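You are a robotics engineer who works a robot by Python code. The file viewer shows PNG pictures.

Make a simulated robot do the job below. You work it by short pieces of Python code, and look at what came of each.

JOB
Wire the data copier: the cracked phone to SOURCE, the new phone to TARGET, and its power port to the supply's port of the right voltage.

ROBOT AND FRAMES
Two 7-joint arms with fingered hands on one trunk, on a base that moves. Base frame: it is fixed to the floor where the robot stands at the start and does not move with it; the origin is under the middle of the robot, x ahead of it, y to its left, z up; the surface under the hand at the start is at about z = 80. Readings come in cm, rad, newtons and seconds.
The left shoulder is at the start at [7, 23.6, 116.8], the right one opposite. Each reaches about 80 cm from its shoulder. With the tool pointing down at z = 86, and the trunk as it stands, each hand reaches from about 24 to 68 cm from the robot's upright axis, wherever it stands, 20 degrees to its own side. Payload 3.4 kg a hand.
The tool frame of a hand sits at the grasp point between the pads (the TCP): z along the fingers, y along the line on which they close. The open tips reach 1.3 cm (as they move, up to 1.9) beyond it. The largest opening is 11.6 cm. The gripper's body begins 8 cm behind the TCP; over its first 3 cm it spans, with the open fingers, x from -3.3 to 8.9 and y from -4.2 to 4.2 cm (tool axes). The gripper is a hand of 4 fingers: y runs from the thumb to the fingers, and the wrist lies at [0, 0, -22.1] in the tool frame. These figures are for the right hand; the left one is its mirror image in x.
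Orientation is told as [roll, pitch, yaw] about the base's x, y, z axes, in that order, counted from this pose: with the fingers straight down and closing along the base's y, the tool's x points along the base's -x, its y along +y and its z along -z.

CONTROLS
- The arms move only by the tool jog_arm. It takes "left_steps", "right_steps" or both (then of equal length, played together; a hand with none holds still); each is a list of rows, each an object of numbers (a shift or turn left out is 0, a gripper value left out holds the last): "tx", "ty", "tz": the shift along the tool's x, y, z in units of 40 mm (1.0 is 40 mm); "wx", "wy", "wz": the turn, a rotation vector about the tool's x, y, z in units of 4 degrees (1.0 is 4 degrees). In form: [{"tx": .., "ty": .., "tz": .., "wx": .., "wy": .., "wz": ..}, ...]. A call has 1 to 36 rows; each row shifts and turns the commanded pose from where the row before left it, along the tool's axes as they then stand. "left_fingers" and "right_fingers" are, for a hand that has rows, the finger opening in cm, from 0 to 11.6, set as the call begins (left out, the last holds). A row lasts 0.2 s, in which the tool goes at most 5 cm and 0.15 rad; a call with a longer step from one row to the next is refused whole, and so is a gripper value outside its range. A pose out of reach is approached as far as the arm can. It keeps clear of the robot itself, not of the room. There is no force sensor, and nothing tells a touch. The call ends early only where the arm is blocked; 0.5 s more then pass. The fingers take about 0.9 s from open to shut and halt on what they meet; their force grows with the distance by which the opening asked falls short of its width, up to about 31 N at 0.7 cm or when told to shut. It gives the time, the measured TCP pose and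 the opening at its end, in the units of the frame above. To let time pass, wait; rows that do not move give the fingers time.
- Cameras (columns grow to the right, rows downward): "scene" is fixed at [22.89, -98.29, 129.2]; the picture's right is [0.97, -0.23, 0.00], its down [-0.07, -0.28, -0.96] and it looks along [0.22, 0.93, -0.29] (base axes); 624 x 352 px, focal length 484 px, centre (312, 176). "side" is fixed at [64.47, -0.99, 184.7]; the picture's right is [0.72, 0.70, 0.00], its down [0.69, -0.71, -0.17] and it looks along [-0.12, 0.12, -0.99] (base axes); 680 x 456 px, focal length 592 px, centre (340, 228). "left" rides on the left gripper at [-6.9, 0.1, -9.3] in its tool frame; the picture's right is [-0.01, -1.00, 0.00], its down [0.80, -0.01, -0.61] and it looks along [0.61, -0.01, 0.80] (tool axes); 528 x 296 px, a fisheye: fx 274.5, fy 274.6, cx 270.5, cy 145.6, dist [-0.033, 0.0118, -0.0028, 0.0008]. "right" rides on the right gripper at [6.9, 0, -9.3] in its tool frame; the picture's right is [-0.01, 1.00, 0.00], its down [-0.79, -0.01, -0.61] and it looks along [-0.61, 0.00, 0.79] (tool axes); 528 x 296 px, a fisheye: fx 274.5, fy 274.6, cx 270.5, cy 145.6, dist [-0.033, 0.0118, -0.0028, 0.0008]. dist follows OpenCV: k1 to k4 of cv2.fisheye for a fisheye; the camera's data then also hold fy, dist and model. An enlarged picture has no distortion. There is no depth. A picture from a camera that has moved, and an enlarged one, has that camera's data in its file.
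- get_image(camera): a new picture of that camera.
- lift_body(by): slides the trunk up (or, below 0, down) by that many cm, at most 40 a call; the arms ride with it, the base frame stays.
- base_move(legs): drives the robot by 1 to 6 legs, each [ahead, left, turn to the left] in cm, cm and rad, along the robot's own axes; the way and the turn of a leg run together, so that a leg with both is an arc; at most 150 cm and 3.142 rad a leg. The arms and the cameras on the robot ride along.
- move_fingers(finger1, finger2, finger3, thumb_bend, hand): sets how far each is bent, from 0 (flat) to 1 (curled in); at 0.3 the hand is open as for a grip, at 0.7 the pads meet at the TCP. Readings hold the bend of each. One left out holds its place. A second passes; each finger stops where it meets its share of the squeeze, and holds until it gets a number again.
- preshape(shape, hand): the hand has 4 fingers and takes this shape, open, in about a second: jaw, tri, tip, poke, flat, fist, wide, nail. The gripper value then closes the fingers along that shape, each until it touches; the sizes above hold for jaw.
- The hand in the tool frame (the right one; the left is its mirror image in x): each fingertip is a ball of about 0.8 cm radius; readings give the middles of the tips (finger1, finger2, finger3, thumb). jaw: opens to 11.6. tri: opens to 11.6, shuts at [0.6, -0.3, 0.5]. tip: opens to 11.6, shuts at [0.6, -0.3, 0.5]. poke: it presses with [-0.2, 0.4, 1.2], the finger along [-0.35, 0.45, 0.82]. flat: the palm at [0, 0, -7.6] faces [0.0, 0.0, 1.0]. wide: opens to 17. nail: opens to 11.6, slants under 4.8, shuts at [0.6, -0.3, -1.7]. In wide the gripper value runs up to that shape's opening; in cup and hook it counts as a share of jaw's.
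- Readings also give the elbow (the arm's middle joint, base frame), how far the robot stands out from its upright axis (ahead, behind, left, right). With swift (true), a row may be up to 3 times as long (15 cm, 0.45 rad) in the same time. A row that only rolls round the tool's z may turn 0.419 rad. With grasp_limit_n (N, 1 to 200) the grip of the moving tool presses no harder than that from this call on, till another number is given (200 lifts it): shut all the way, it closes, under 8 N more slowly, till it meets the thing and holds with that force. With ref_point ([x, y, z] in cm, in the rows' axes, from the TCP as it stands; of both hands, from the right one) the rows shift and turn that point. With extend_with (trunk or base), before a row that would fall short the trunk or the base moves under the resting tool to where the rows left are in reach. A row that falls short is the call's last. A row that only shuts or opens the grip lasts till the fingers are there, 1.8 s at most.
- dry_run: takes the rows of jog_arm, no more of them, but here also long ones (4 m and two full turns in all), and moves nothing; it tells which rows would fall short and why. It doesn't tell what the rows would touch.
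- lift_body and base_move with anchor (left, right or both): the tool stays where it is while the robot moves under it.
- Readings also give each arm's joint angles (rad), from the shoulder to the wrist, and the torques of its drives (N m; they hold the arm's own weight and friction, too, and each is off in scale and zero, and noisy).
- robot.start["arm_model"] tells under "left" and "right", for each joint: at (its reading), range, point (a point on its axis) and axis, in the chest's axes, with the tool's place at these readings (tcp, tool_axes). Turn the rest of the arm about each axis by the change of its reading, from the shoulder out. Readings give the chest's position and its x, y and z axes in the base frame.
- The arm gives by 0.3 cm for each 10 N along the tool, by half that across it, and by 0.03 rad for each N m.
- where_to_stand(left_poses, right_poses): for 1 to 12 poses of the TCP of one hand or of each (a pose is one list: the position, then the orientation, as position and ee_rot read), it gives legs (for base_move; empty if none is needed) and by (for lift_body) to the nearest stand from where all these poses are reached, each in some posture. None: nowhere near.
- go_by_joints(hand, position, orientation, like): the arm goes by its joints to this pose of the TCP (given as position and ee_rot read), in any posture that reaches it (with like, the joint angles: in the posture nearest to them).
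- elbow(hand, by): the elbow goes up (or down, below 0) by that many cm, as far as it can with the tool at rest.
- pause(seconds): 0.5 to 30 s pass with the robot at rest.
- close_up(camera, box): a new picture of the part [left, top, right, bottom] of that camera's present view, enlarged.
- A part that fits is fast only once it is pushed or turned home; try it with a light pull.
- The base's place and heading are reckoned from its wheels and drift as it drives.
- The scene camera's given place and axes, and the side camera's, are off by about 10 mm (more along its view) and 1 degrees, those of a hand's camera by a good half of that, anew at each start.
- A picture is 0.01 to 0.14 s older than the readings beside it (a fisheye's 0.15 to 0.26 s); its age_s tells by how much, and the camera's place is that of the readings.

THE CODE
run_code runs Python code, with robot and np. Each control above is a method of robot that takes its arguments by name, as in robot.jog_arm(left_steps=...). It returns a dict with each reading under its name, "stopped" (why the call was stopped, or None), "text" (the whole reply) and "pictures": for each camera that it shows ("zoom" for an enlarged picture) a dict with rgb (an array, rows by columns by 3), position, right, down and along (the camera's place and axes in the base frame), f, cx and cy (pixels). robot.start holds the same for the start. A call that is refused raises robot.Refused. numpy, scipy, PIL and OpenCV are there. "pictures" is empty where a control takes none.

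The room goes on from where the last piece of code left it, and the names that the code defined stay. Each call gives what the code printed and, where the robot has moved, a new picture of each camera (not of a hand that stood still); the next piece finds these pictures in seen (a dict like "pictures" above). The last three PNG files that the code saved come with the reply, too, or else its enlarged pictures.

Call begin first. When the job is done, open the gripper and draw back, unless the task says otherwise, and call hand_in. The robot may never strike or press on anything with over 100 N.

Request:
begin()

```text
The code runs in /workdir/runs/start0.
clock: 0.0
left_position: [41.66, 15.72, 110.67]
left_ee_rot: [0.0, 0.002, 0.0]
left_gripper_width: 11.61
left_shape: jaw
left_bend: [0.3, 0.3, 0.3, 0.3]
left_fingertips: [[-1.8, 6.5, 0.5], [1.95, 6.51, 0.48], [1.89, -6.57, 0.47], [-1.88, -6.59, 0.52]]
left_joint angles: [1.684, 0.747, -1.192, 1.871, -1.342, 1.976, -0.384]
left_joint torques: [11.07, -0.87, 5.87, -1.2, -0.07, 0.13, -0.03]
left_elbow: [28.65, 40.3, 120.44]
right_position: [36.6, -18.61, 114.85]
right_ee_rot: [0.0, 0.002, 0.0]
right_gripper_width: 11.56
right_shape: jaw
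right_bend: [0.3, 0.3, 0.3, 0.3]
right_fingertips: [[1.87, 6.6, 0.49], [-1.86, 6.63, 0.52], [-1.86, -6.64, 0.46], [1.85, -6.6, 0.57]]
right_joint angles: [-0.129, 2.557, 0.579, 2.004, -0.565, 1.395, 2.285]
right_joint torques: [6.2, 2.28, 3.63, -4.08, -0.01, 0.07, -0.01]
right_elbow: [12.37, -37.22, 140.03]
trunk travel left (down, up): [-67.5, 26.5]
robot x, y, heading: [-0.09, -0.2, -0.001]
stands out: [51.4, 26.3, 47.4, 44.8]
chest position: [0.15, -0.01, 116.69]
chest axes: [[1.0, 0.0, -0.0023], [0.0, 1.0, 0.0], [0.0023, 0.0, 1.0]]
at 0 s; pictures: scene, right, left, side
```

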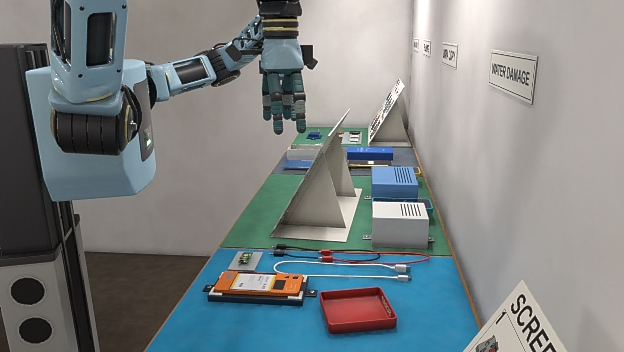

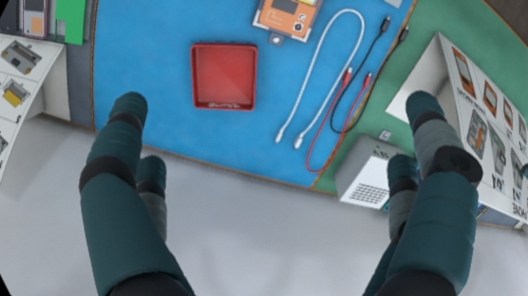

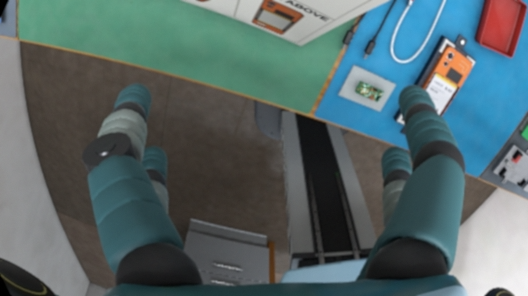

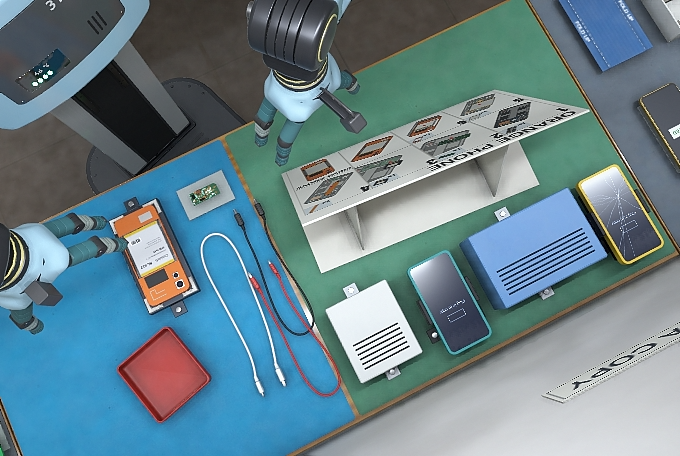

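```python
print(robot.start.keys())
print(robot.start["arm_model"])
for k,v in robot.start['pictures'].items():
    print(k,{a:b for a,b in v.items() if a!='rgb'})
robot.close_up(camera='side',box=[160,170,420,440])
robot.close_up(camera='side',box=[310,240,520,400])
robot.close_up(camera='side',box=[450,140,680,330])
```

```text
dict_keys(['stopped', 'text', 'clock', 'left_position', 'left_ee_rot', 'left_gripper_width', 'left_shape', 'left_bend', 'left_fingertips', 'left_joint angles', 'left_joint torques', 'left_elbow', 'right_position', 'right_ee_rot', 'right_gripper_width', 'right_shape', 'right_bend', 'right_fingertips', 'right_joint angles', 'right_joint torques', 'right_elbow', 'trunk travel left (down, up)', 'robot x, y, heading', 'stands out', 'chest position', 'chest axes', 'pictures', 'arm_model'])
{'left': {'at': [1.68459, 0.7477, -1.19206, 1.87064, -1.34216, 1.97624, -0.38415], 'range': [[-1.15192, 2.96706], [-0.40143, 2.56563], [-2.56563, 2.56563], [0.03491, 2.51327], [-2.86234, 2.86234], [-2.00713, 2.00713], [-3.00197, 3.00197]], 'point': [[6.73, 16.92, 0.02], [6.73, 23.61, 0.02], [12.71, 29.19, 0.72], [28.33, 40.25, 3.61], [34.16, 33.26, 8.06], [41.24, 15.69, 16.23], [41.26, 15.69, 10.73]], 'axis': [[0.0, -1.0, 0.0], [-0.1159, 0.0, 0.9933], [-0.7283, -0.6799, -0.085], [0.3574, -0.2711, -0.8937], [-0.3435, 0.8517, -0.3957], [0.9269, 0.3753, 0.0032], [-0.0035, 0.0001, 1.0]], 'slides': [False, False, False, False, False, False, False], 'tcp': [41.32, 15.69, -5.91], 'tool_axes': [[-1.0, -0.0006, -0.0035], [-0.0006, 1.0, -0.0001], [0.0035, -0.0001, -1.0]]}, 'right': {'at': [-0.1295, 2.55778, 0.57893, 2.00346, -0.56618, 1.39522, 2.28533], 'range': [[-1.15192, 2.96706], [-0.40143, 2.56563], [-2.56563, 2.56563], [0.03491, 2.51327], [-2.86234, 2.86234], [-2.00713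, 2.00713], [-3.00197, 3.00197]], 'point': [[6.73, -16.92, 0.02], [6.73, -23.61, 0.02], [7.6, -28.13, 6.81], [12.12, -37.38, 23.21], [20.66, -32.0, 23.93], [36.02, -18.67, 20.39], [36.04, -18.67, 14.89]], 'axis': [[0.0, -1.0, 0.0], [-0.9919, 0.0, 0.1268], [0.1058, -0.5513, 0.8276], [-0.4842, 0.6983, 0.5271], [0.7441, 0.6456, -0.1717], [-0.6555, 0.7552, -0.0016], [0.0034, 0.0008, -1.0]], 'slides': [False, False, False, False, False, False, False], 'tcp': [36.1, -18.65, -1.75], 'tool_axes': [[-1.0, -0.0004, -0.0034], [-0.0004, 1.0, 0.0008], [0.0034, 0.0008, -1.0]]}}
scene {'position': array([ 22.89, -98.29, 129.2 ]), 'right': array([ 0.9727, -0.232 ,  0.    ]), 'down': array([-0.0669, -0.2806, -0.9575]), 'along': array([ 0.2221,  0.9314, -0.2884]), 'f': 483.6, 'cx': 312.0, 'cy': 176.0, 'age_s': 0.02}
right {'position': array([ 29.82, -18.47, 124.23]), 'right': array([ 8.7e-03,  1.0e+00, -4.0e-04]), 'down': array([ 0.7959, -0.0066,  0.6054]), 'along': array([ 0.6054, -0.0056, -0.7959]), 'f': 274.5, 'cx': 270.5, 'cy': 145.6, 'fy': 274.6, 'dist': array([-0.033 ,  0.0118, -0.0028,  0.0008]), 'model': 'fisheye', 'age_s': 0.192}
left {'position': array([ 48.88,  15.87, 120.08]), 'right': array([ 1.11e-02, -1.00e+00,  3.00e-04]), 'down': array([-0.7942, -0.0087,  0.6076]), 'along': array([-0.6076, -0.0069, -0.7942]), 'f': 274.5, 'cx': 270.5, 'cy': 145.6, 'fy': 274.6, 'dist': array([-0.033 ,  0.0118, -0.0028,  0.0008]), 'model': 'fisheye', 'age_s': 0.193}
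side {'position': array([ 64.47,  -0.99, 184.7 ]), 'right': array([0.7175, 0.6965, 0.    ]), 'down': array([ 0.6869, -0.7076, -0.1654]), 'along': array([-0.1152,  0.1187, -0.9862]), 'f': 592.1, 'cx': 340.0, 'cy': 228.0, 'age_s': 0.013}
at 0 s; pictures: 002_zoom.png, 003_zoom.png, 004_zoom.png
```

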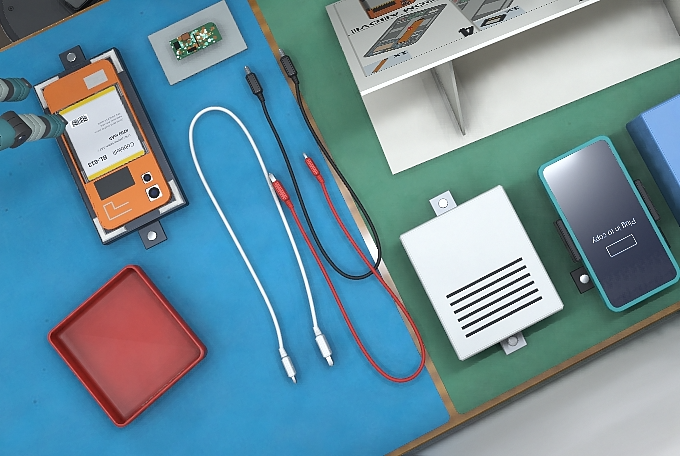

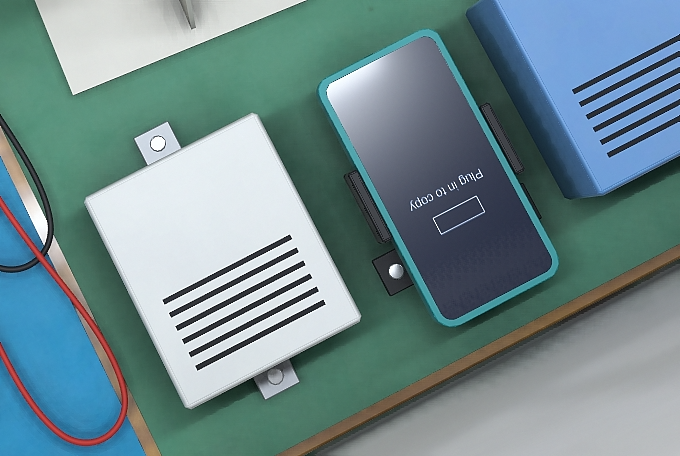

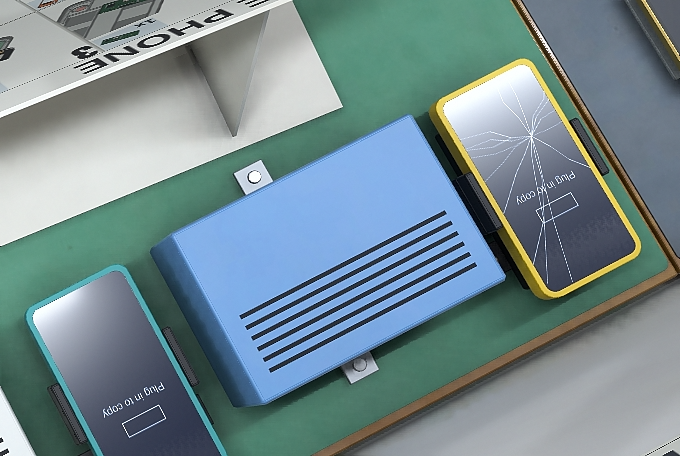

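```python
robot.close_up(camera='scene',box=[260,100,460,260])
robot.close_up(camera='scene',box=[250,220,450,310])
robot.close_up(camera='side',box=[270,70,600,290])
```

```text
at 0 s; pictures: 005_zoom.png, 006_zoom.png, 007_zoom.png
```

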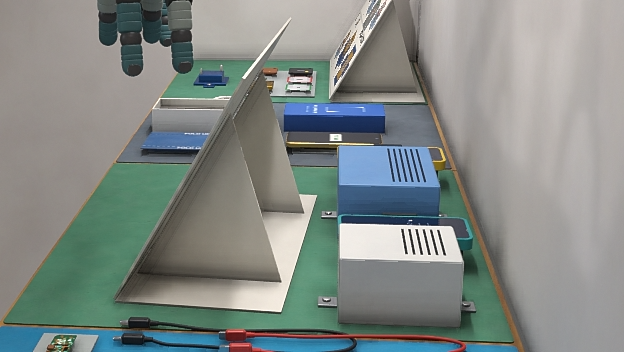

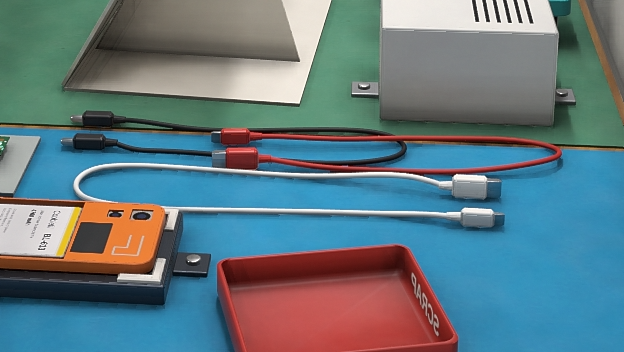

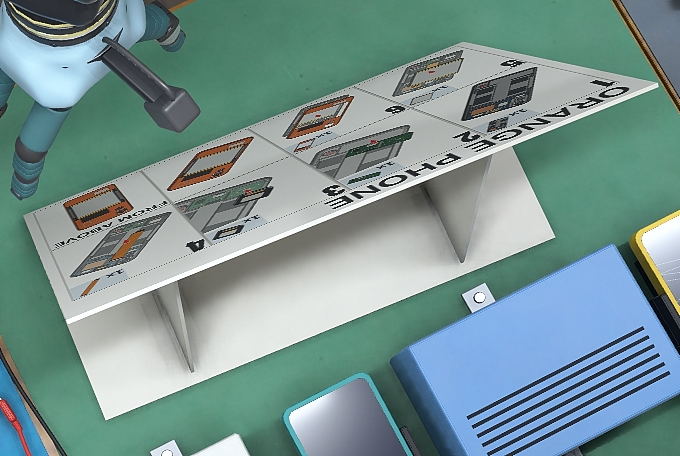

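```python
import cv2
from scipy.spatial.transform import Rotation as Rot
from PIL import Image
np.set_printoptions(precision=2,suppress=True,linewidth=160)
def ray(p,u,v):
    x=(u-p['cx'])/p['f']; y=(v-p['cy'])/p.get('fy',p['f'])
    if p.get('model')=='fisheye':
        K=np.array([[p['f'],0,p['cx']],[0,p['fy'],p['cy']],[0,0,1.]])
        q=cv2.fisheye.undistortPoints(np.array([[[u,v]]],float),K,np.array(p['dist'],float))[0,0]
        x,y=q
    d=x*np.array(p['right'])+y*np.array(p['down'])+np.array(p['along'])
    return np.array(p['position'],float),d/np.linalg.norm(d)
def onz(p,u,v,z):
    o,d=ray(p,u,v); return o+d*(z-o[2])/d[2]
def tri(*obs):
    A=np.zeros((3,3));b=np.zeros(3);rs=[]
    for p,u,v in obs:
        o,d=ray(p,u,v);M=np.eye(3)-np.outer(d,d);A+=M;b+=M@o;rs.append((o,M))
    X=np.linalg.solve(A,b)
    return X,[round(float(np.linalg.norm(M@(X-o))),2) for o,M in rs]
def proj(p,X):
    d=np.array(X,float)-p['position']; c=np.array([d@p['right'],d@p['down'],d@p['along']])
    if p.get('model')=='fisheye':
        r=np.hypot(c[0],c[1]);th=np.arctan2(r,c[2]);k=p['dist']
        td=th*(1+k[0]*th**2+k[1]*th**4+k[2]*th**6+k[3]*th**8)
        return np.array([p['cx']+p['f']*td*c[0]/r,p['cy']+p['fy']*td*c[1]/r])
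    return np.array([p['cx']+p['f']*c[0]/c[2],p['cy']+p.get('fy',p['f'])*c[1]/c[2]])
S=robot.start['pictures']
sd=S['side'];sc=S['scene']
for n,(u,v) in dict(wC=(262,394),wA=(284,386),r1=(249,275),r2=(270,263),b1=(235,210),b2=(255,199),signbase_RF=(321,273),signbase_LF=(539,185),sign_RN=(282,174),edge1=(225,135),edge2=(500,3),back1=(357,419),back2=(678,255)).items():
    print(n,onz(sd,u,v,80))
print('sign top R',tri((sd,302,225),(sc,331,137)))
print('sign top L',tri((sd,589,111),(sc,349,108)))
print('sign base RF',tri((sd,321,273),(sc,346,242)))
print('sign base RN',tri((sd,282,174),(sc,270,236)))
print('psu top RN',tri((sd,326,310),(sc,373,218)))
print('psu top RF',tri((sd,360,372),(sc,429,219)))
print('psu top LN',tri((sd,386,280),(sc,372,202)))
print('cop top RN',tri((sd,470,238),(sc,371,184)))
print('cop top LN',tri((sd,567,189),(sc,371,166)))
print('cop top LF',tri((sd,604,251),(sc,412,167)))
print('white A',tri((sd,284,386),(sc,410,268)))
print('white C',tri((sd,262,394),(sc,411,279)))
```

```text
wC [ 62.73 -18.37  80.  ]
wA [ 64.49 -14.81  80.  ]
r1 [46.56 -5.65 80.  ]
r2 [47.71 -1.57 80.  ]
b1 [36.37  0.79 80.  ]
b2 [37.51  4.72 80.  ]
signbase_RF [55.45  3.47 80.  ]
signbase_LF [72.64 42.45 80.  ]
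sign_RN [37.72 11.41 80.  ]
edge1 [24.95  9.32 80.  ]
edge2 [43.79 64.3  80.  ]
back1 [ 77.26 -10.01  80.  ]
back2 [98.79 50.01 80.  ]
sign top R (array([ 51.64,   5.09, 106.17]), [0.31, 0.31])
sign top L (array([ 68.67,  44.41, 106.18]), [0.02, 0.02])
sign base RF (array([55.52,  3.44, 80.58]), [0.02, 0.02])
sign base RN (array([38.12, 11.27, 80.63]), [0.24, 0.24])
psu top RN (array([60.79, -0.53, 87.79]), [0.14, 0.14])
psu top RF (array([72.21, -4.08, 87.89]), [0.62, 0.62])
psu top LN (array([64.39,  9.8 , 87.78]), [0.18, 0.18])
cop top RN (array([69.57, 24.6 , 87.55]), [0.21, 0.21])
cop top LN (array([75.8 , 42.03, 87.72]), [0.08, 0.08])
cop top LF (array([87.51, 38.07, 87.72]), [0.47, 0.47])
white A (array([ 64.22, -14.46,  81.68]), [0.3, 0.3])
white C (array([ 62.63, -18.11,  81.27]), [0.13, 0.13])
at 0 s; pictures: none, as the robot has not moved
```

```python
robot.close_up(camera='right',box=[330,120,430,200])
robot.close_up(camera='side',box=[215,190,305,300])
robot.close_up(camera='side',box=[230,345,320,405])
```

```text
at 0 s; pictures: 008_zoom.png, 009_zoom.png, 010_zoom.png
```

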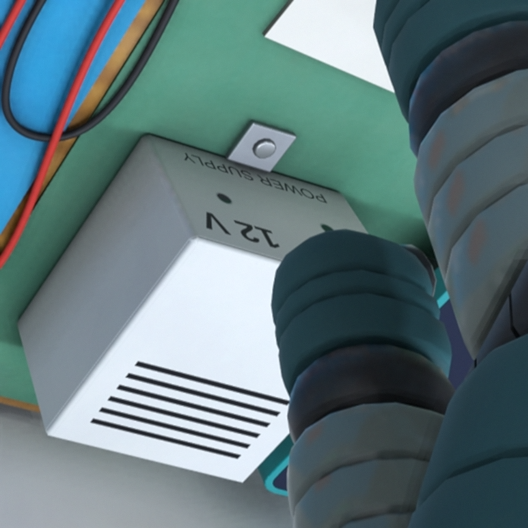

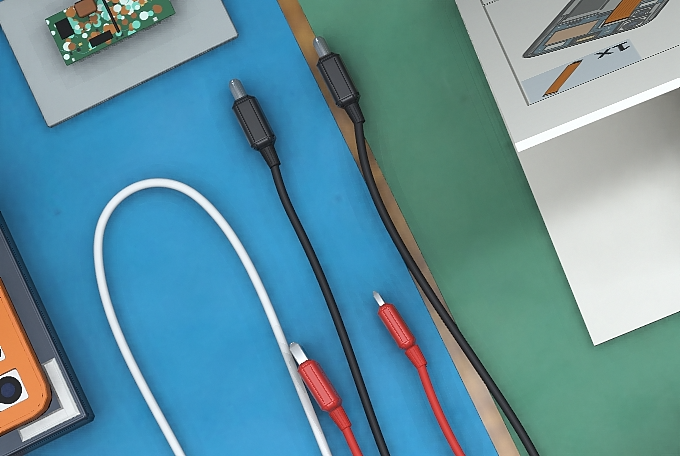

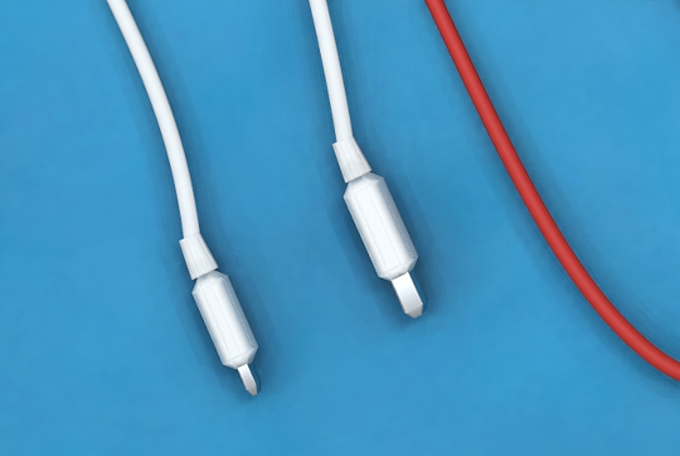

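```python
R0=np.diag([-1.,1,-1])
TH=np.radians(-19.3)
RB=Rot.from_euler('z',TH).as_matrix()   # bench->base
def B(p): return RB.T@np.array(p,float)   # base->bench
def W(p): return RB@np.array(p,float)     # bench->base
st=dict(robot.start)
def upd(r):
    global st
    st={**st,**{k:v for k,v in r.items() if k!='pictures'}}
    if r.get('stopped'): print('STOPPED:',r['stopped'])
    return r
def pose(h):
    return np.array(st[h+'_position'],float),Rot.from_euler('xyz',st[h+'_ee_rot']).as_matrix()@R0
def eul(R): return Rot.from_matrix(R@R0.T).as_euler('xyz')
def ori(roll=0,pitch=0,yaw=0):
    # degrees, in the bench frame
    return RB@Rot.from_euler('xyz',[roll,pitch,yaw],degrees=True).as_matrix()@R0
def rows_to(p0,Ra,p1,Rb,step=2.5,astep=0.1,nmin=1):
    rv=Rot.from_matrix(Ra.T@Rb).as_rotvec()
    n=int(max(nmin,np.ceil(np.linalg.norm(p1-p0)/step),np.ceil(np.linalg.norm(rv)/astep)))
    rows=[];R=Ra.copy();dR=Rot.from_rotvec(rv/n).as_matrix()
    for i in range(n):
        t=R.T@(p1-p0)/n/4.0; w=np.degrees(rv/n)/4
        rows.append(dict(tx=float(t[0]),ty=float(t[1]),tz=float(t[2]),wx=float(w[0]),wy=float(w[1]),wz=float(w[2])))
        R=R@dR
    return rows
def show(h='right'):
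    p,R=pose(h)
    print(h,'t',st['clock'],'bench p',B(p),'rpy',Rot.from_matrix(RB.T@R@R0.T).as_euler('xyz',degrees=True),'w',st[h+'_gripper_width'],'elbow',B(st[h+'_elbow']),'wrist',B(p-22.1*R[:,2]),'q',np.array(st[h+'_joint angles']))
def jog(h,rows,**kw):
    r=None
    for i in range(0,len(rows),36):
        r=upd(robot.jog_arm(**{h+'_steps':rows[i:i+36]},**kw))
        if r.get('stopped'): break
    return r
def goto(h,pb=None,R=None,step=2.5,astep=0.1,dry=False,**kw):
    p0,Ra=pose(h)
    p1=p0 if pb is None else W(pb); Rb=Ra if R is None else R
    rows=rows_to(p0,Ra,p1,Rb,step,astep)
    if dry:
        r=robot.dry_run(**{h+'_steps':rows[:36]}); print(r['text']); return r
    r=jog(h,rows,**kw); show(h); return r
r=upd(robot.lift_body(by=18))
print(r['text'])
r=upd(robot.base_move(legs=[[0,0,float(TH)]]))
print(r['text'])
show('left');show('right')
```

```text
clock: 2.9
left_position: [41.93, 15.59, 128.54]
left_ee_rot: [0.0, 0.002, 0.0]
left_gripper_width: 11.61
left_shape: jaw
left_bend: [0.3, 0.3, 0.3, 0.3]
left_fingertips: [[-1.8, 6.5, 0.5], [1.95, 6.51, 0.48], [1.89, -6.57, 0.47], [-1.88, -6.59, 0.52]]
left_joint angles: [1.677, 0.747, -1.187, 1.871, -1.346, 1.979, -0.382]
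left_joint torques: [11.71, -1.19, 6.24, -1.15, 0.01, 0.19, -0.01]
left_elbow: [28.47, 40.18, 138.1]
right_position: [36.73, -18.71, 132.87]
right_ee_rot: [0.0, 0.004, 0.0]
right_gripper_width: 11.56
right_shape: jaw
right_bend: [0.3, 0.3, 0.3, 0.3]
right_fingertips: [[1.87, 6.6, 0.49], [-1.86, 6.63, 0.52], [-1.86, -6.64, 0.46], [1.85, -6.6, 0.57]]
right_joint angles: [-0.133, 2.557, 0.579, 2.005, -0.567, 1.395, 2.286]
right_joint torques: [6.59, 2.63, 3.89, -4.54, 0.06, 0.14, 0.02]
right_elbow: [12.56, -37.56, 157.73]
trunk travel left (down, up): [-85.5, 8.5]
robot x, y, heading: [-0.09, -0.2, -0.001]
stands out: [51.5, 26.3, 47.4, 44.8]
chest position: [0.36, -0.02, 134.76]
chest axes: [[1.0, 0.0, -0.0025], [0.0, 1.0, 0.0], [0.0025, 0.0, 1.0]]
clock: 4.5
left_position: [44.67, 0.98, 128.75]
left_ee_rot: [-0.001, 0.001, -0.338]
left_gripper_width: 11.61
left_shape: jaw
left_bend: [0.3, 0.3, 0.3, 0.3]
left_fingertips: [[-1.8, 6.5, 0.5], [1.95, 6.51, 0.48], [1.89, -6.57, 0.47], [-1.88, -6.59, 0.52]]
left_joint angles: [1.679, 0.745, -1.187, 1.871, -1.346, 1.979, -0.382]
left_joint torques: [10.67, -0.53, 6.06, -1.08, -0.02, 0.1, -0.01]
left_elbow: [40.53, 28.55, 138.36]
right_position: [28.51, -29.68, 133.0]
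right_ee_rot: [0.0, 0.002, -0.337]
right_gripper_width: 11.56
right_shape: jaw
right_bend: [0.3, 0.3, 0.3, 0.3]
right_fingertips: [[1.87, 6.6, 0.49], [-1.86, 6.63, 0.52], [-1.86, -6.64, 0.46], [1.85, -6.6, 0.57]]
right_joint angles: [-0.131, 2.557, 0.579, 2.004, -0.567, 1.395, 2.286]
right_joint torques: [6.76, 2.6, 3.78, -4.11, -0.03, 0.09, 0.05]
right_elbow: [-0.56, -39.31, 158.27]
trunk travel left (down, up): [-85.5, 8.5]
robot x, y, heading: [-0.06, -0.19, -0.336]
stands out: [51.4, 26.3, 47.4, 44.7]
chest position: [0.37, -0.04, 134.76]
chest axes: [[0.9437, -0.3309, -0.0024], [0.3309, 0.9437, -0.0006], [0.0025, -0.0002, 1.0]]
left t 4.5 bench p [ 41.84  15.69 128.75] rpy [-0.06  0.06 -0.07] w 11.61 elbow [ 28.82  40.34 138.36] wrist [ 41.86  15.71 150.85] q [ 1.68  0.74 -1.19  1.87 -1.35  1.98 -0.38]
right t 4.5 bench p [ 36.72 -18.59 133.  ] rpy [ 0.    0.11 -0.01] w 11.56 elbow [ 12.46 -37.29 158.27] wrist [ 36.76 -18.59 155.1 ] q [-0.13  2.56  0.58  2.   -0.57  1.4   2.29]
at 5 s; pictures: scene, right, left, side
```

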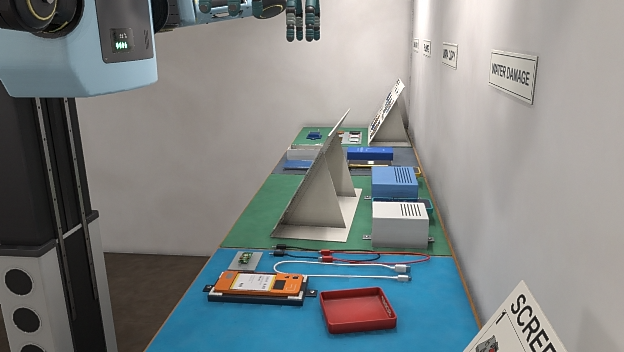

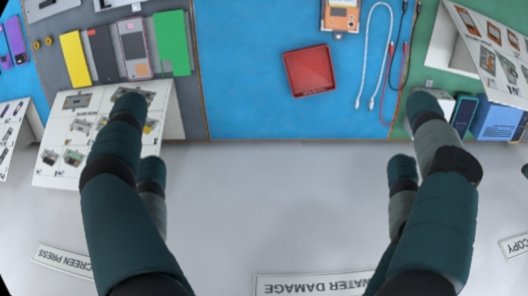

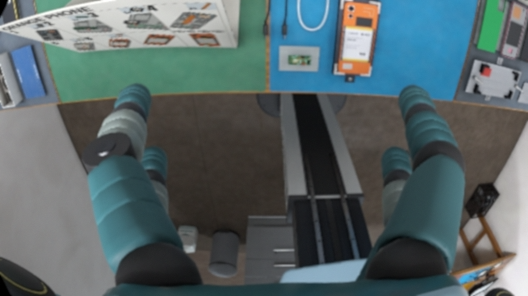

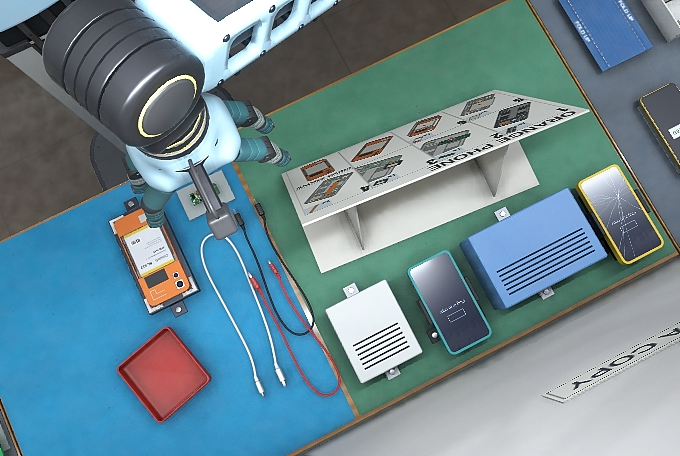

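```python
goto('left',[25,45,122],ori(0,0,45),dry=True)
goto('left',[25,45,122],ori(0,0,45))
goto('left',[0,58,112],ori(0,0,130),dry=True)
```

```text
every row is in reach
left fingertips at the last pose, as now bent (base frame): [[37.2, 41.0, 121.6], [33.7, 39.3, 121.5], [39.5, 27.4, 121.5], [42.9, 29.1, 121.6]]
left t 8.3 bench p [ 25.11  44.86 122.07] rpy [-0.11 -0.11 44.97] w 11.61 elbow [ -4.6   48.56 136.65] wrist [ 25.05  44.86 144.17] q [ 1.49  2.1  -1.17  2.29 -1.32  1.79 -0.56]
left hand would fall short: row 8, 9, 10, 11, 12, 13, 14, 15 (row 8: joint 2, 6 at its end (1 is at the shoulder); short by 1.9 cm and 0.087 rad; another posture of the arm reaches the last pose; with extend_with the robot looks for a place from which the rows are in reach)
left fingertips at the last pose, as now bent (base frame): [[12.1, 54.3, 111.5], [13.4, 50.7, 111.5], [25.7, 55.4, 111.5], [24.4, 59.0, 111.5]]
at 8 s; pictures: scene, left, side
```

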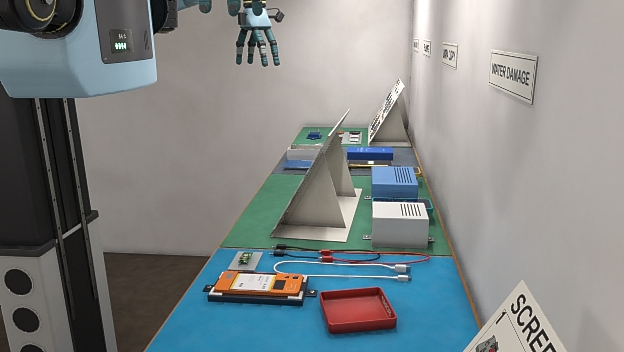

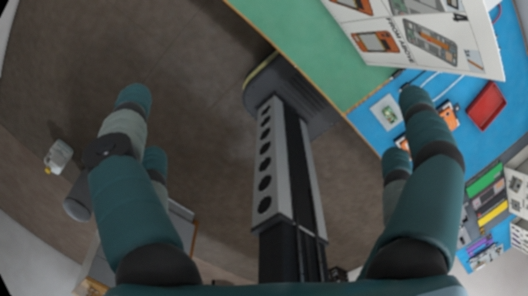

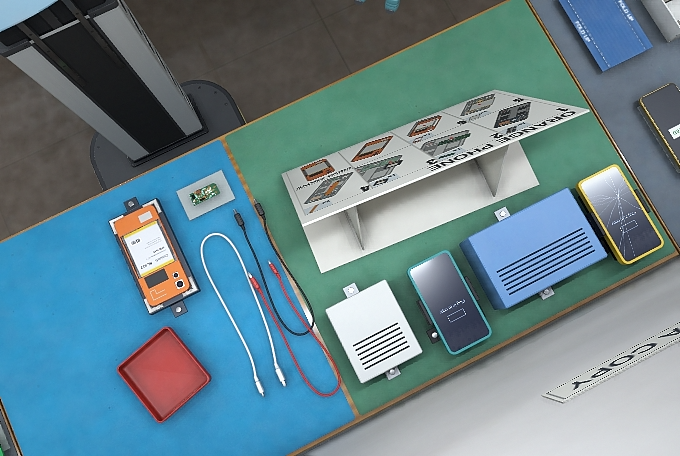

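```python
goto('left',[5,72,115],ori(0,0,80),dry=True)
goto('left',[5,72,115],ori(0,0,80))
```

```text
every row is in reach
left fingertips at the last pose, as now bent (base frame): [[23.4, 71.3, 114.6], [21.6, 68.0, 114.6], [33.1, 61.5, 114.6], [34.9, 64.9, 114.6]]
left t 12.1 bench p [  4.73  72.12 114.89] rpy [ 0.17  0.   80.03] w 11.61 elbow [ -9.95  45.08 137.01] wrist [  4.8   72.1  136.99] q [ 1.45  2.35 -1.51  1.37 -1.48  1.56 -1.15]
at 12 s; pictures: scene, left, side
```

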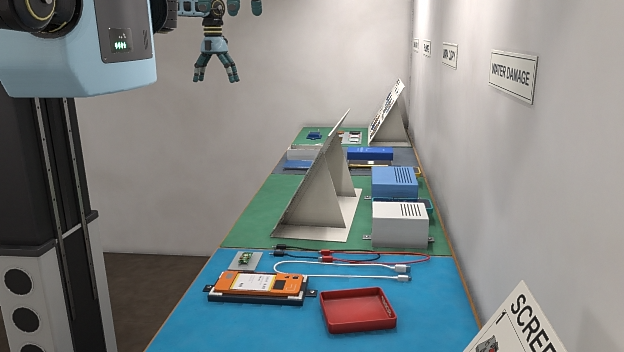

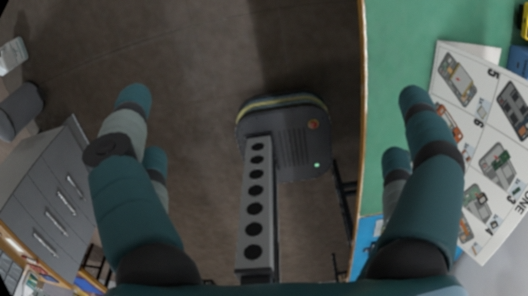

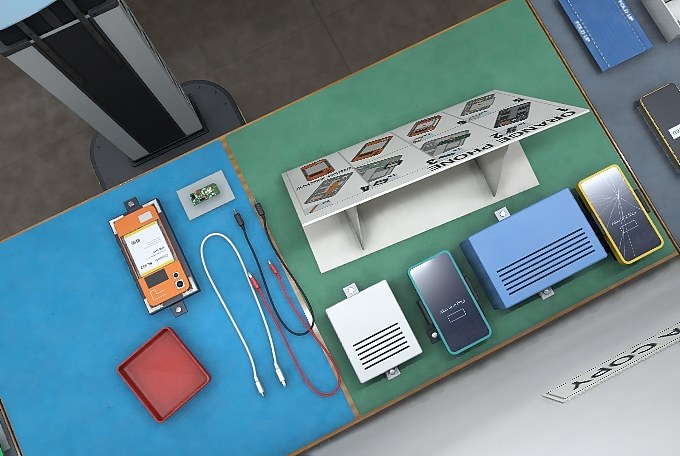

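```python
print(B(onz(seen['left'],337,165,0)))
goto('left',[22,50,124],ori(0,0,45))
r=upd(robot.base_move(legs=[[0,50,0]]))
print(st['robot x, y, heading'],B(list(st['robot x, y, heading'][:2])+[0]))
show('right')
goto('right',[57,36,114],ori(0,0,0),dry=True)
```

```text
[ 28.14 -35.88   0.  ]
left t 15.3 bench p [ 22.03  50.07 124.11] rpy [ 0.11  0.17 44.97] w 11.61 elbow [ -7.46  46.42 139.43] wrist [ 22.11  50.08 146.21] q [ 1.34  2.25 -1.06  2.16 -1.26  1.76 -0.81]
[16.05, 46.19, -0.333] [-0.12 48.9   0.  ]
right t 19.1 bench p [ 36.4   30.46 132.86] rpy [-0.06  0.06  0.22] w 11.56 elbow [ 12.29  11.53 158.12] wrist [ 36.42  30.48 154.96] q [-0.14  2.56  0.58  2.   -0.57  1.4   2.29]
right hand would fall short: row 9, 10, 11, 12 (row 9: joint 1, 2 at its end (1 is at the shoulder); short by 1.1 cm and 0.0 rad; another posture of the arm reaches the last pose; with extend_with the robot looks for a place from which the rows are in reach)
right fingertips at the last pose, as now bent (base frame): [[65.8, 21.8, 113.6], [69.4, 20.6, 113.6], [65.1, 8.1, 113.6], [61.5, 9.4, 113.6]]
at 19 s; pictures: scene, right, left, side
```

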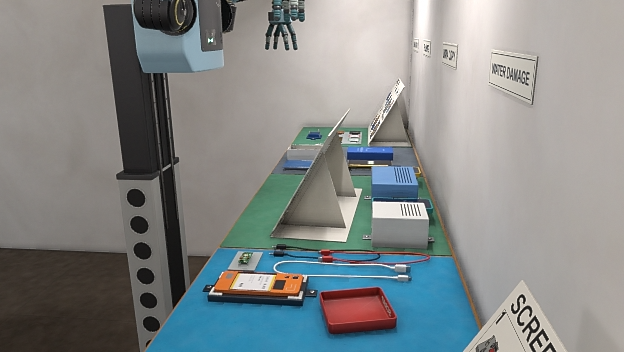

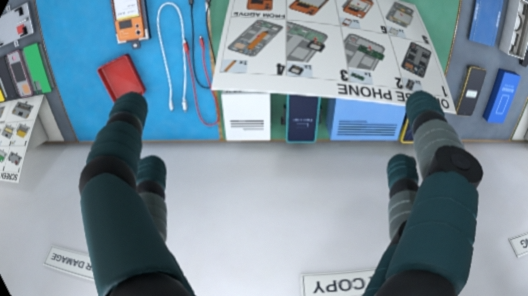

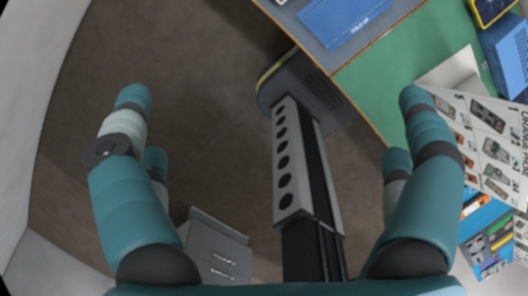

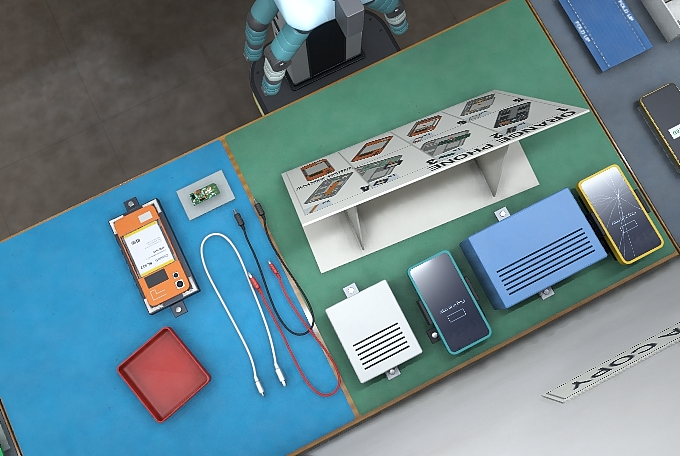

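```python
AM=robot.start['arm_model']
from scipy.optimize import least_squares
def fk(h,q,allp=False):
    m=AM[h];R=np.eye(3);t=np.zeros(3);pts=[]
    for i in range(7):
        p=np.array(m['point'][i]);ax=np.array(m['axis'][i])
        pts.append(R@p+t)
        Ri=Rot.from_rotvec(ax/np.linalg.norm(ax)*(q[i]-m['at'][i])).as_matrix()
        t=R@(p-Ri@p)+t;R=R@Ri
    P=R@np.array(m['tcp'])+t; T=R@np.array(m['tool_axes']).T
    return (P,T,pts) if allp else (P,T)
def chest():
    return np.array(st['chest position']),np.array(st['chest axes'])
c,A=chest();print(c,A)
P,T=fk('right',st['right_joint angles'])
print(c+A@P,c+A.T@P,pose('right')[0]); print(A@T,pose('right')[1])
def ik_all(h,Pc,Tc,n=30,seed=0,q0s=None):
    rg=np.array(AM[h]['range']);rs=np.random.RandomState(seed);out=[]
    for k in range(n):
        q0=rs.uniform(rg[:,0],rg[:,1]) if q0s is None else np.clip(q0s+rs.randn(7)*0.3*(k>0),rg[:,0]+1e-3,rg[:,1]-1e-3)
        def f(q):
            P,T=fk(h,q);return np.r_[P-Pc,20*Rot.from_matrix(T@Tc.T).as_rotvec()]
        s=least_squares(f,q0,bounds=(rg[:,0],rg[:,1]),max_nfev=60)
        if s.cost<1e-3:
            mg=np.min(np.minimum(s.x-rg[:,0],rg[:,1]-s.x)); out.append((mg,s.x))
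    return sorted(out,key=lambda x:-x[0])
for tgt in ([57,36,114],[55,36,84],[57,36,95]):
    o=ik_all('right',A.T@(W(tgt)-c),A.T@ori(),n=20)
    print(tgt)
    for mg,q in o[:6]:
        P,T,pts=fk('right',q,True); print(round(mg,2),q,B(c+A@pts[3]))
```

```text
[ 15.88  46.41 134.78] [[ 0.94 -0.33 -0.  ]
 [ 0.33  0.94 -0.  ]
 [ 0.    0.    1.  ]]
[ 56.27  40.68 132.99] [ 44.01  16.86 132.96] [ 44.42  16.72 132.86]
[[-0.94 -0.33  0.  ]
 [-0.33  0.94  0.  ]
 [-0.    0.   -1.  ]] [[-0.95  0.33 -0.  ]
 [ 0.33  0.95 -0.  ]
 [ 0.   -0.   -1.  ]]
[57, 36, 114]
0.57 [ 0.47  1.79 -0.56  1.94  1.72 -1.44 -0.65] [ 36.55  13.66 139.73]
0.08 [-0.14  1.22  0.41  1.94  1.32 -1.93 -0.67] [ 37.    15.26 126.16]
0.06 [ 1.27 -0.35  1.25  1.94  1.77  1.87  0.72] [ 35.58  56.01 127.77]
0.05 [ 1.95 -0.35  1.89  1.94 -1.86 -1.28 -2.39] [ 35.    55.58 144.01]
0.04 [-0.1   1.18  0.39  1.94  1.29 -1.96 -0.68] [ 37.01  15.71 125.25]
0.03 [ 1.36 -0.37  1.34  1.94 -1.45 -1.79 -2.43] [ 35.51  56.68 130.04]
[55, 36, 84]
0.98 [ 0.72  1.29 -1.5   1.54  1.32 -0.83 -0.57] [ 40.91  19.08 127.23]
0.4 [-0.01  0.16  0.52  1.54  0.14 -1.6  -1.42] [ 24.87  31.73 107.95]
0.39 [ 0.08  0.02  0.67  1.54 -0.04 -1.61 -1.57] [ 24.55  35.92 107.75]
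0.24 [ 1.29 -0.16  2.21  1.54  1.89  0.9   0.67] [ 38.47  52.57 125.67]
0.2 [ 1.24 -0.2   2.14  1.54  1.94  0.96  0.69] [ 37.46  52.93 124.44]
0.15 [ 0.41 -0.25  1.11  1.54  2.66  1.51  1.2 ] [ 26.39  45.61 110.44]
[57, 36, 95]
0.76 [ 0.25  1.47 -0.74  1.75  1.37 -1.12 -0.62] [ 38.93  15.59 130.81]
0.63 [-0.23  1.2  -0.05  1.75  1.15 -1.37 -0.71] [ 35.83  15.22 124.21]
0.25 [-0.89  2.31 -0.19  1.75  2.26 -0.43 -0.87] [ 44.73  28.45 144.01]
0.19 [ 1.57 -0.21  2.13  1.75 -1.46 -1.02 -2.47] [ 38.85  54.34 133.38]
0.16 [ 0.55 -0.24  1.06  1.75  2.53  1.8   1.12] [ 29.21  47.6  112.44]
0.07 [ 0.8  -0.33  1.32  1.75  2.29  1.65  0.95] [ 31.05  51.98 116.65]
at 19 s; pictures: none, as the robot has not moved
```

```python
def chest():
    return np.array(st['chest position']),np.array(st['chest axes']).T
def iks(h,pb,R,n=20,top=6,q0s=None,dc=(0,0,0)):
    c,A=chest();c=c+W(dc)
    o=ik_all(h,A.T@(W(pb)-c),A.T@R,n=n,q0s=q0s)
    print('target',pb,'wrist',B(W(pb)-22.1*R[:,2]))
    for mg,q in o[:top]:
        P,T,pts=fk(h,q,True); print('  ',round(mg,2),q,'elbow',B(c+A@pts[3]))
    return o
for tgt in ([57,36,114],[55,36,84],[55,55,84],[55,72,84],[55,10,82]):
    iks('right',tgt,ori())
```

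```text
target [57, 36, 114] wrist [ 57.   36.  136.1]
   0.48 [ 1.67  0.4  -1.7   1.14  1.69 -1.53 -0.83] elbow [ 32.7   17.61 137.08]
   0.37 [ 1.54  0.4  -1.48  1.14  1.51 -1.63 -0.83] elbow [ 32.78  17.56 134.37]
   0.25 [ 1.4   0.37 -1.22  1.14  1.3  -1.76 -0.85] elbow [ 32.72  18.22 131.23]
   0.16 [ 1.3   0.32 -1.04  1.14 -2.01  1.85  2.26] elbow [ 32.58  19.19 129.03]
   0.08 [ 1.21  0.26 -0.86  1.14  0.96 -1.93 -0.93] elbow [ 32.35  20.53 127.05]
   0.03 [ 1.16  0.22 -0.76  1.14  0.86 -1.97 -0.97] elbow [ 32.18  21.48 126.01]
target [55, 36, 84] wrist [ 55.   36.  106.1]
   0.45 [ 0.94  0.06 -1.2   0.49  0.99 -1.16 -1.13] elbow [ 29.29  26.62 119.58]
   0.45 [ 1.09  0.07 -1.79  0.49  1.55 -1.04 -1.09] elbow [ 30.56  26.45 121.67]
   0.45 [ 1.05  0.07 -1.64  0.49 -1.74  1.07  2.05] elbow [ 30.25  26.36 121.1 ]
   0.45 [ 0.92  0.05 -1.1   0.49 -2.25  1.18  1.99] elbow [ 29.05  26.81 119.24]
   0.42 [ 0.87  0.02 -0.9   0.49  0.71 -1.22 -1.18] elbow [ 28.62  27.25 118.67]
   0.31 [ 0.79 -0.09 -0.37  0.49  0.21 -1.27 -1.3 ] elbow [ 27.66  29.07 117.72]
target [55, 55, 84] wrist [ 55.   55.  106.1]
target [55, 72, 84] wrist [ 55.   72.  106.1]
target [55, 10, 82] wrist [ 55.   10.  104.1]
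at 19 s; pictures: none, as the robot has not moved
```

```python
upd(robot.elbow(hand='right',by=-14));show()
goto('right',[57,36,114],ori(0,0,0),dry=True)
goto('right',[56,36,120],ori(0,0,0))
```

```text
right t 20.9 bench p [ 36.35  30.24 132.94] rpy [0.06 0.06 0.11] w 11.56 elbow [ 22.75   5.03 144.47] wrist [ 36.37  30.22 155.04] q [-1.04  2.21  1.66  2.   -1.05  1.88  2.74]
right hand would fall short: row 9, 10, 11, 12 (row 9: joint 1, 2 at its end (1 is at the shoulder); short by 1.3 cm and 0.0 rad; another posture of the arm reaches the last pose; with extend_with the robot looks for a place from which the rows are in reach)
right fingertips at the last pose, as now bent (base frame): [[65.9, 22.1, 113.5], [69.5, 20.8, 113.5], [65.1, 8.3, 113.5], [61.6, 9.6, 113.5]]
right t 23.9 bench p [ 50.77  34.45 123.5 ] rpy [0.06 0.06 0.22] w 11.56 elbow [ 29.3   12.63 144.35] wrist [ 50.79  34.42 145.6 ] q [-1.15  2.56  1.32  1.51 -1.22  1.59  2.45]
at 24 s; pictures: scene, right, side
```

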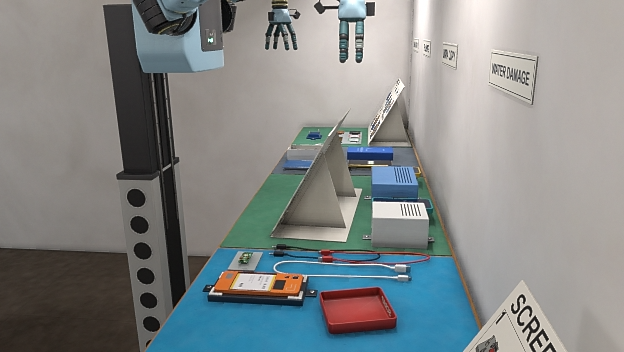

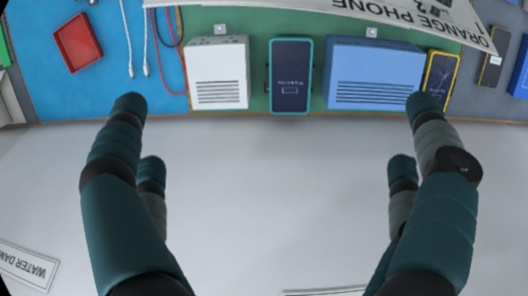

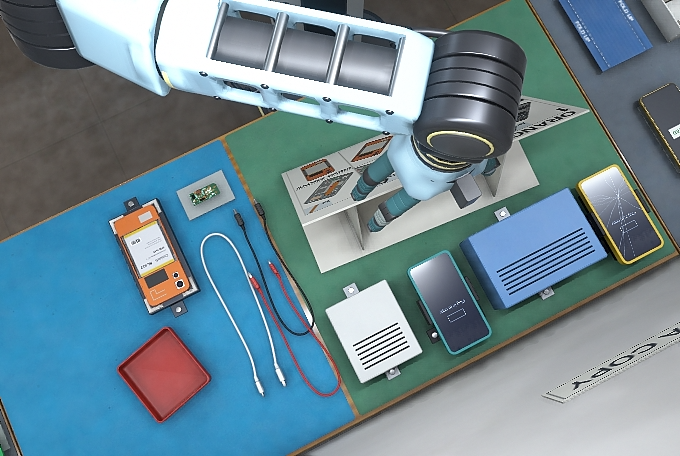

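```python
goto('right',[42,25,132],ori(0,0,0))
o=iks('right',[45,25,130],ori(),n=30,top=10)
```

```text
right t 25.9 bench p [ 41.56  24.77 131.96] rpy [0.06 0.11 0.16] w 11.56 elbow [ 19.52   4.32 147.44] wrist [ 41.6   24.75 154.06] q [-0.74  2.19  1.18  1.83 -1.05  1.75  2.4 ]
target [45, 25, 130] wrist [ 45.   25.  152.1]
   0.22 [-0.93  2.24  1.3   1.72  1.99 -1.75 -0.77] elbow [ 22.47   5.52 145.59]
   0.14 [ 1.99  0.92 -1.57  1.72 -1.26  1.86  2.42] elbow [ 23.85   5.24 142.54]
   0.12 [ 1.95  0.92 -1.51  1.72  1.86 -1.89 -0.72] elbow [ 24.12   5.26 141.94]
   0.08 [-0.45  2.48  0.63  1.72 -0.79  1.44  2.16] elbow [ 18.64   9.81 154.13]
   0.08 [-0.45  2.49  0.62  1.72  2.36 -1.43 -0.98] elbow [ 18.59   9.9  154.24]
   0.05 [-0.42  2.52  0.58  1.72  2.39 -1.41 -1.01] elbow [ 18.32  10.5  154.86]
   0.05 [-0.43  2.52  0.58  1.71 -0.75  1.41  2.13] elbow [ 18.35  10.51 154.85]
   0.0 [ 1.73  0.89 -1.24  1.72 -1.39  2.01  2.46] elbow [ 25.52   5.67 138.85]
   0.0 [ 2.72  0.62 -2.57  1.72 -0.74  1.41  2.13] elbow [ 18.29  10.56 154.91]
at 26 s; pictures: scene, right, side
```

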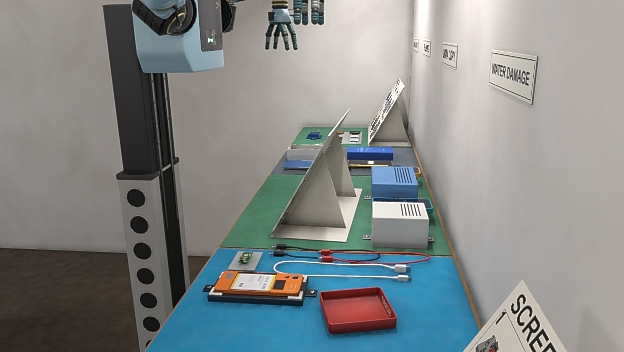

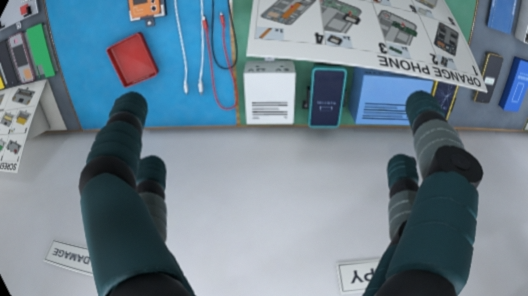

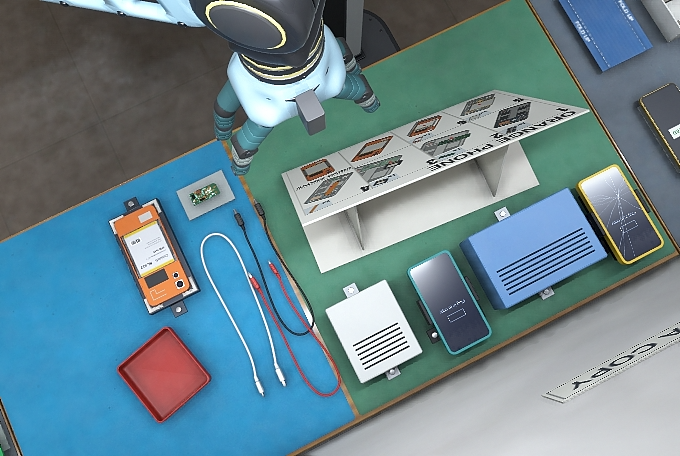

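```python
def byj(h,pb,R,like):
    r=upd(robot.go_by_joints(hand=h,position=[float(x) for x in W(pb)],orientation=[float(x) for x in eul(R)],like=[float(x) for x in like]));show(h);return r
try:
    byj('right',[45,25,128],ori(),[2.0,0.9,-1.6,1.75,1.8,-1.8,-0.72])
except robot.Refused as e: print(e)
```

```text
right t 30.2 bench p [ 45.    25.   128.03] rpy [0.   0.29 0.05] w 11.57 elbow [ 23.79   4.53 140.94] wrist [ 45.11  25.   150.13] q [ 1.91  0.95 -1.51  1.76  1.84 -1.86 -0.71]
at 30 s; pictures: scene, right, side
```

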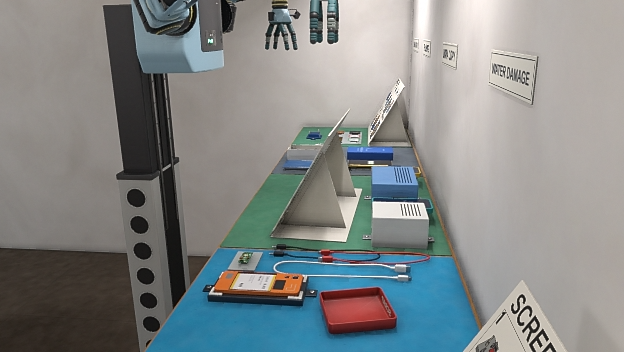

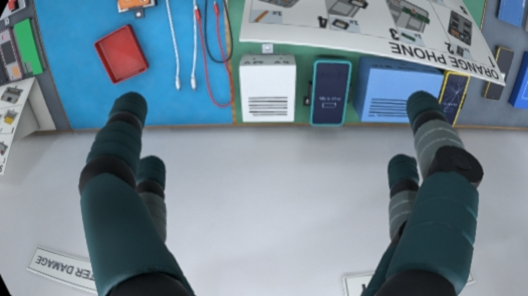

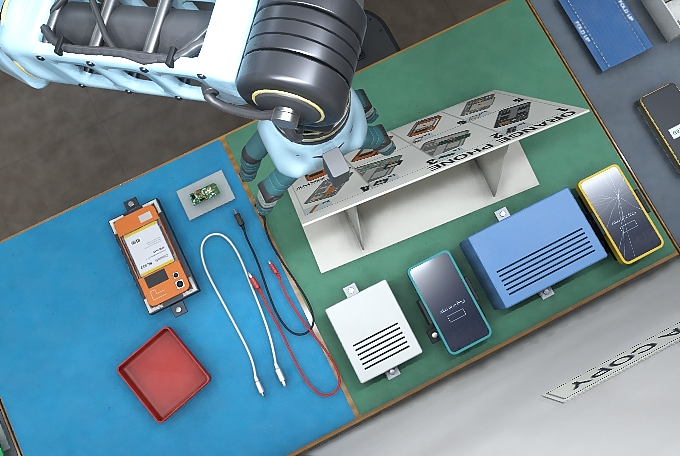

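```python
goto('right',[55,30,118],ori())
goto('right',[55,30,106],ori())
r=robot.get_image(camera='right');p=r['pictures']['right']
def zoomat(X,half=3.0,cam='right',p=None,bench=True,minpx=0):
    if p is None: p=robot.get_image(camera=cam)['pictures'][cam]
    Xw=W(X) if bench else np.array(X,float)
    u,v=proj(p,Xw); d=np.linalg.norm(Xw-p['position']); hw=max(minpx,p['f']*half/d)
    H,Wd=p['rgb'].shape[:2]
    box=[max(0,u-hw),max(0,v-hw),min(Wd,u+hw),min(H,v+hw)]
    z=robot.close_up(camera=cam,box=[int(round(x)) for x in box])['pictures']['zoom']
    return z
z1=zoomat([57.5,25,84],6.5,p=p)
z2=zoomat([57.5,38,84],5.5,p=p)
z3=zoomat([57.5,55,84],9,p=p)
print({k:v for k,v in z1.items() if k!='rgb'})
```

```text
right t 32.3 bench p [ 54.99  29.81 117.86] rpy [-0.23  0.   -0.24] w 11.57 elbow [ 30.5   11.44 137.97] wrist [ 54.99  29.9  139.96] q [ 1.71  0.63 -1.61  1.36  1.67 -1.64 -0.83]
right t 34.0 bench p [ 55.05  29.93 106.08] rpy [ 0.29 -0.23 -0.12] w 11.57 elbow [ 30.74  11.61 133.62] wrist [ 54.96  29.82 128.18] q [ 1.53  0.61 -1.71  1.35  1.57 -1.4  -0.83]
{'position': array([ 55.42,  12.47, 115.34]), 'right': array([0.34, 0.94, 0.  ]), 'down': array([ 0.75, -0.27,  0.61]), 'along': array([ 0.57, -0.2 , -0.79]), 'f': 1142.3, 'cx': 478.7, 'cy': 715.1, 'age_s': 0.188}
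at 34 s; pictures: scene, right, side, 036_zoom.png, 037_zoom.png, 038_zoom.png
```

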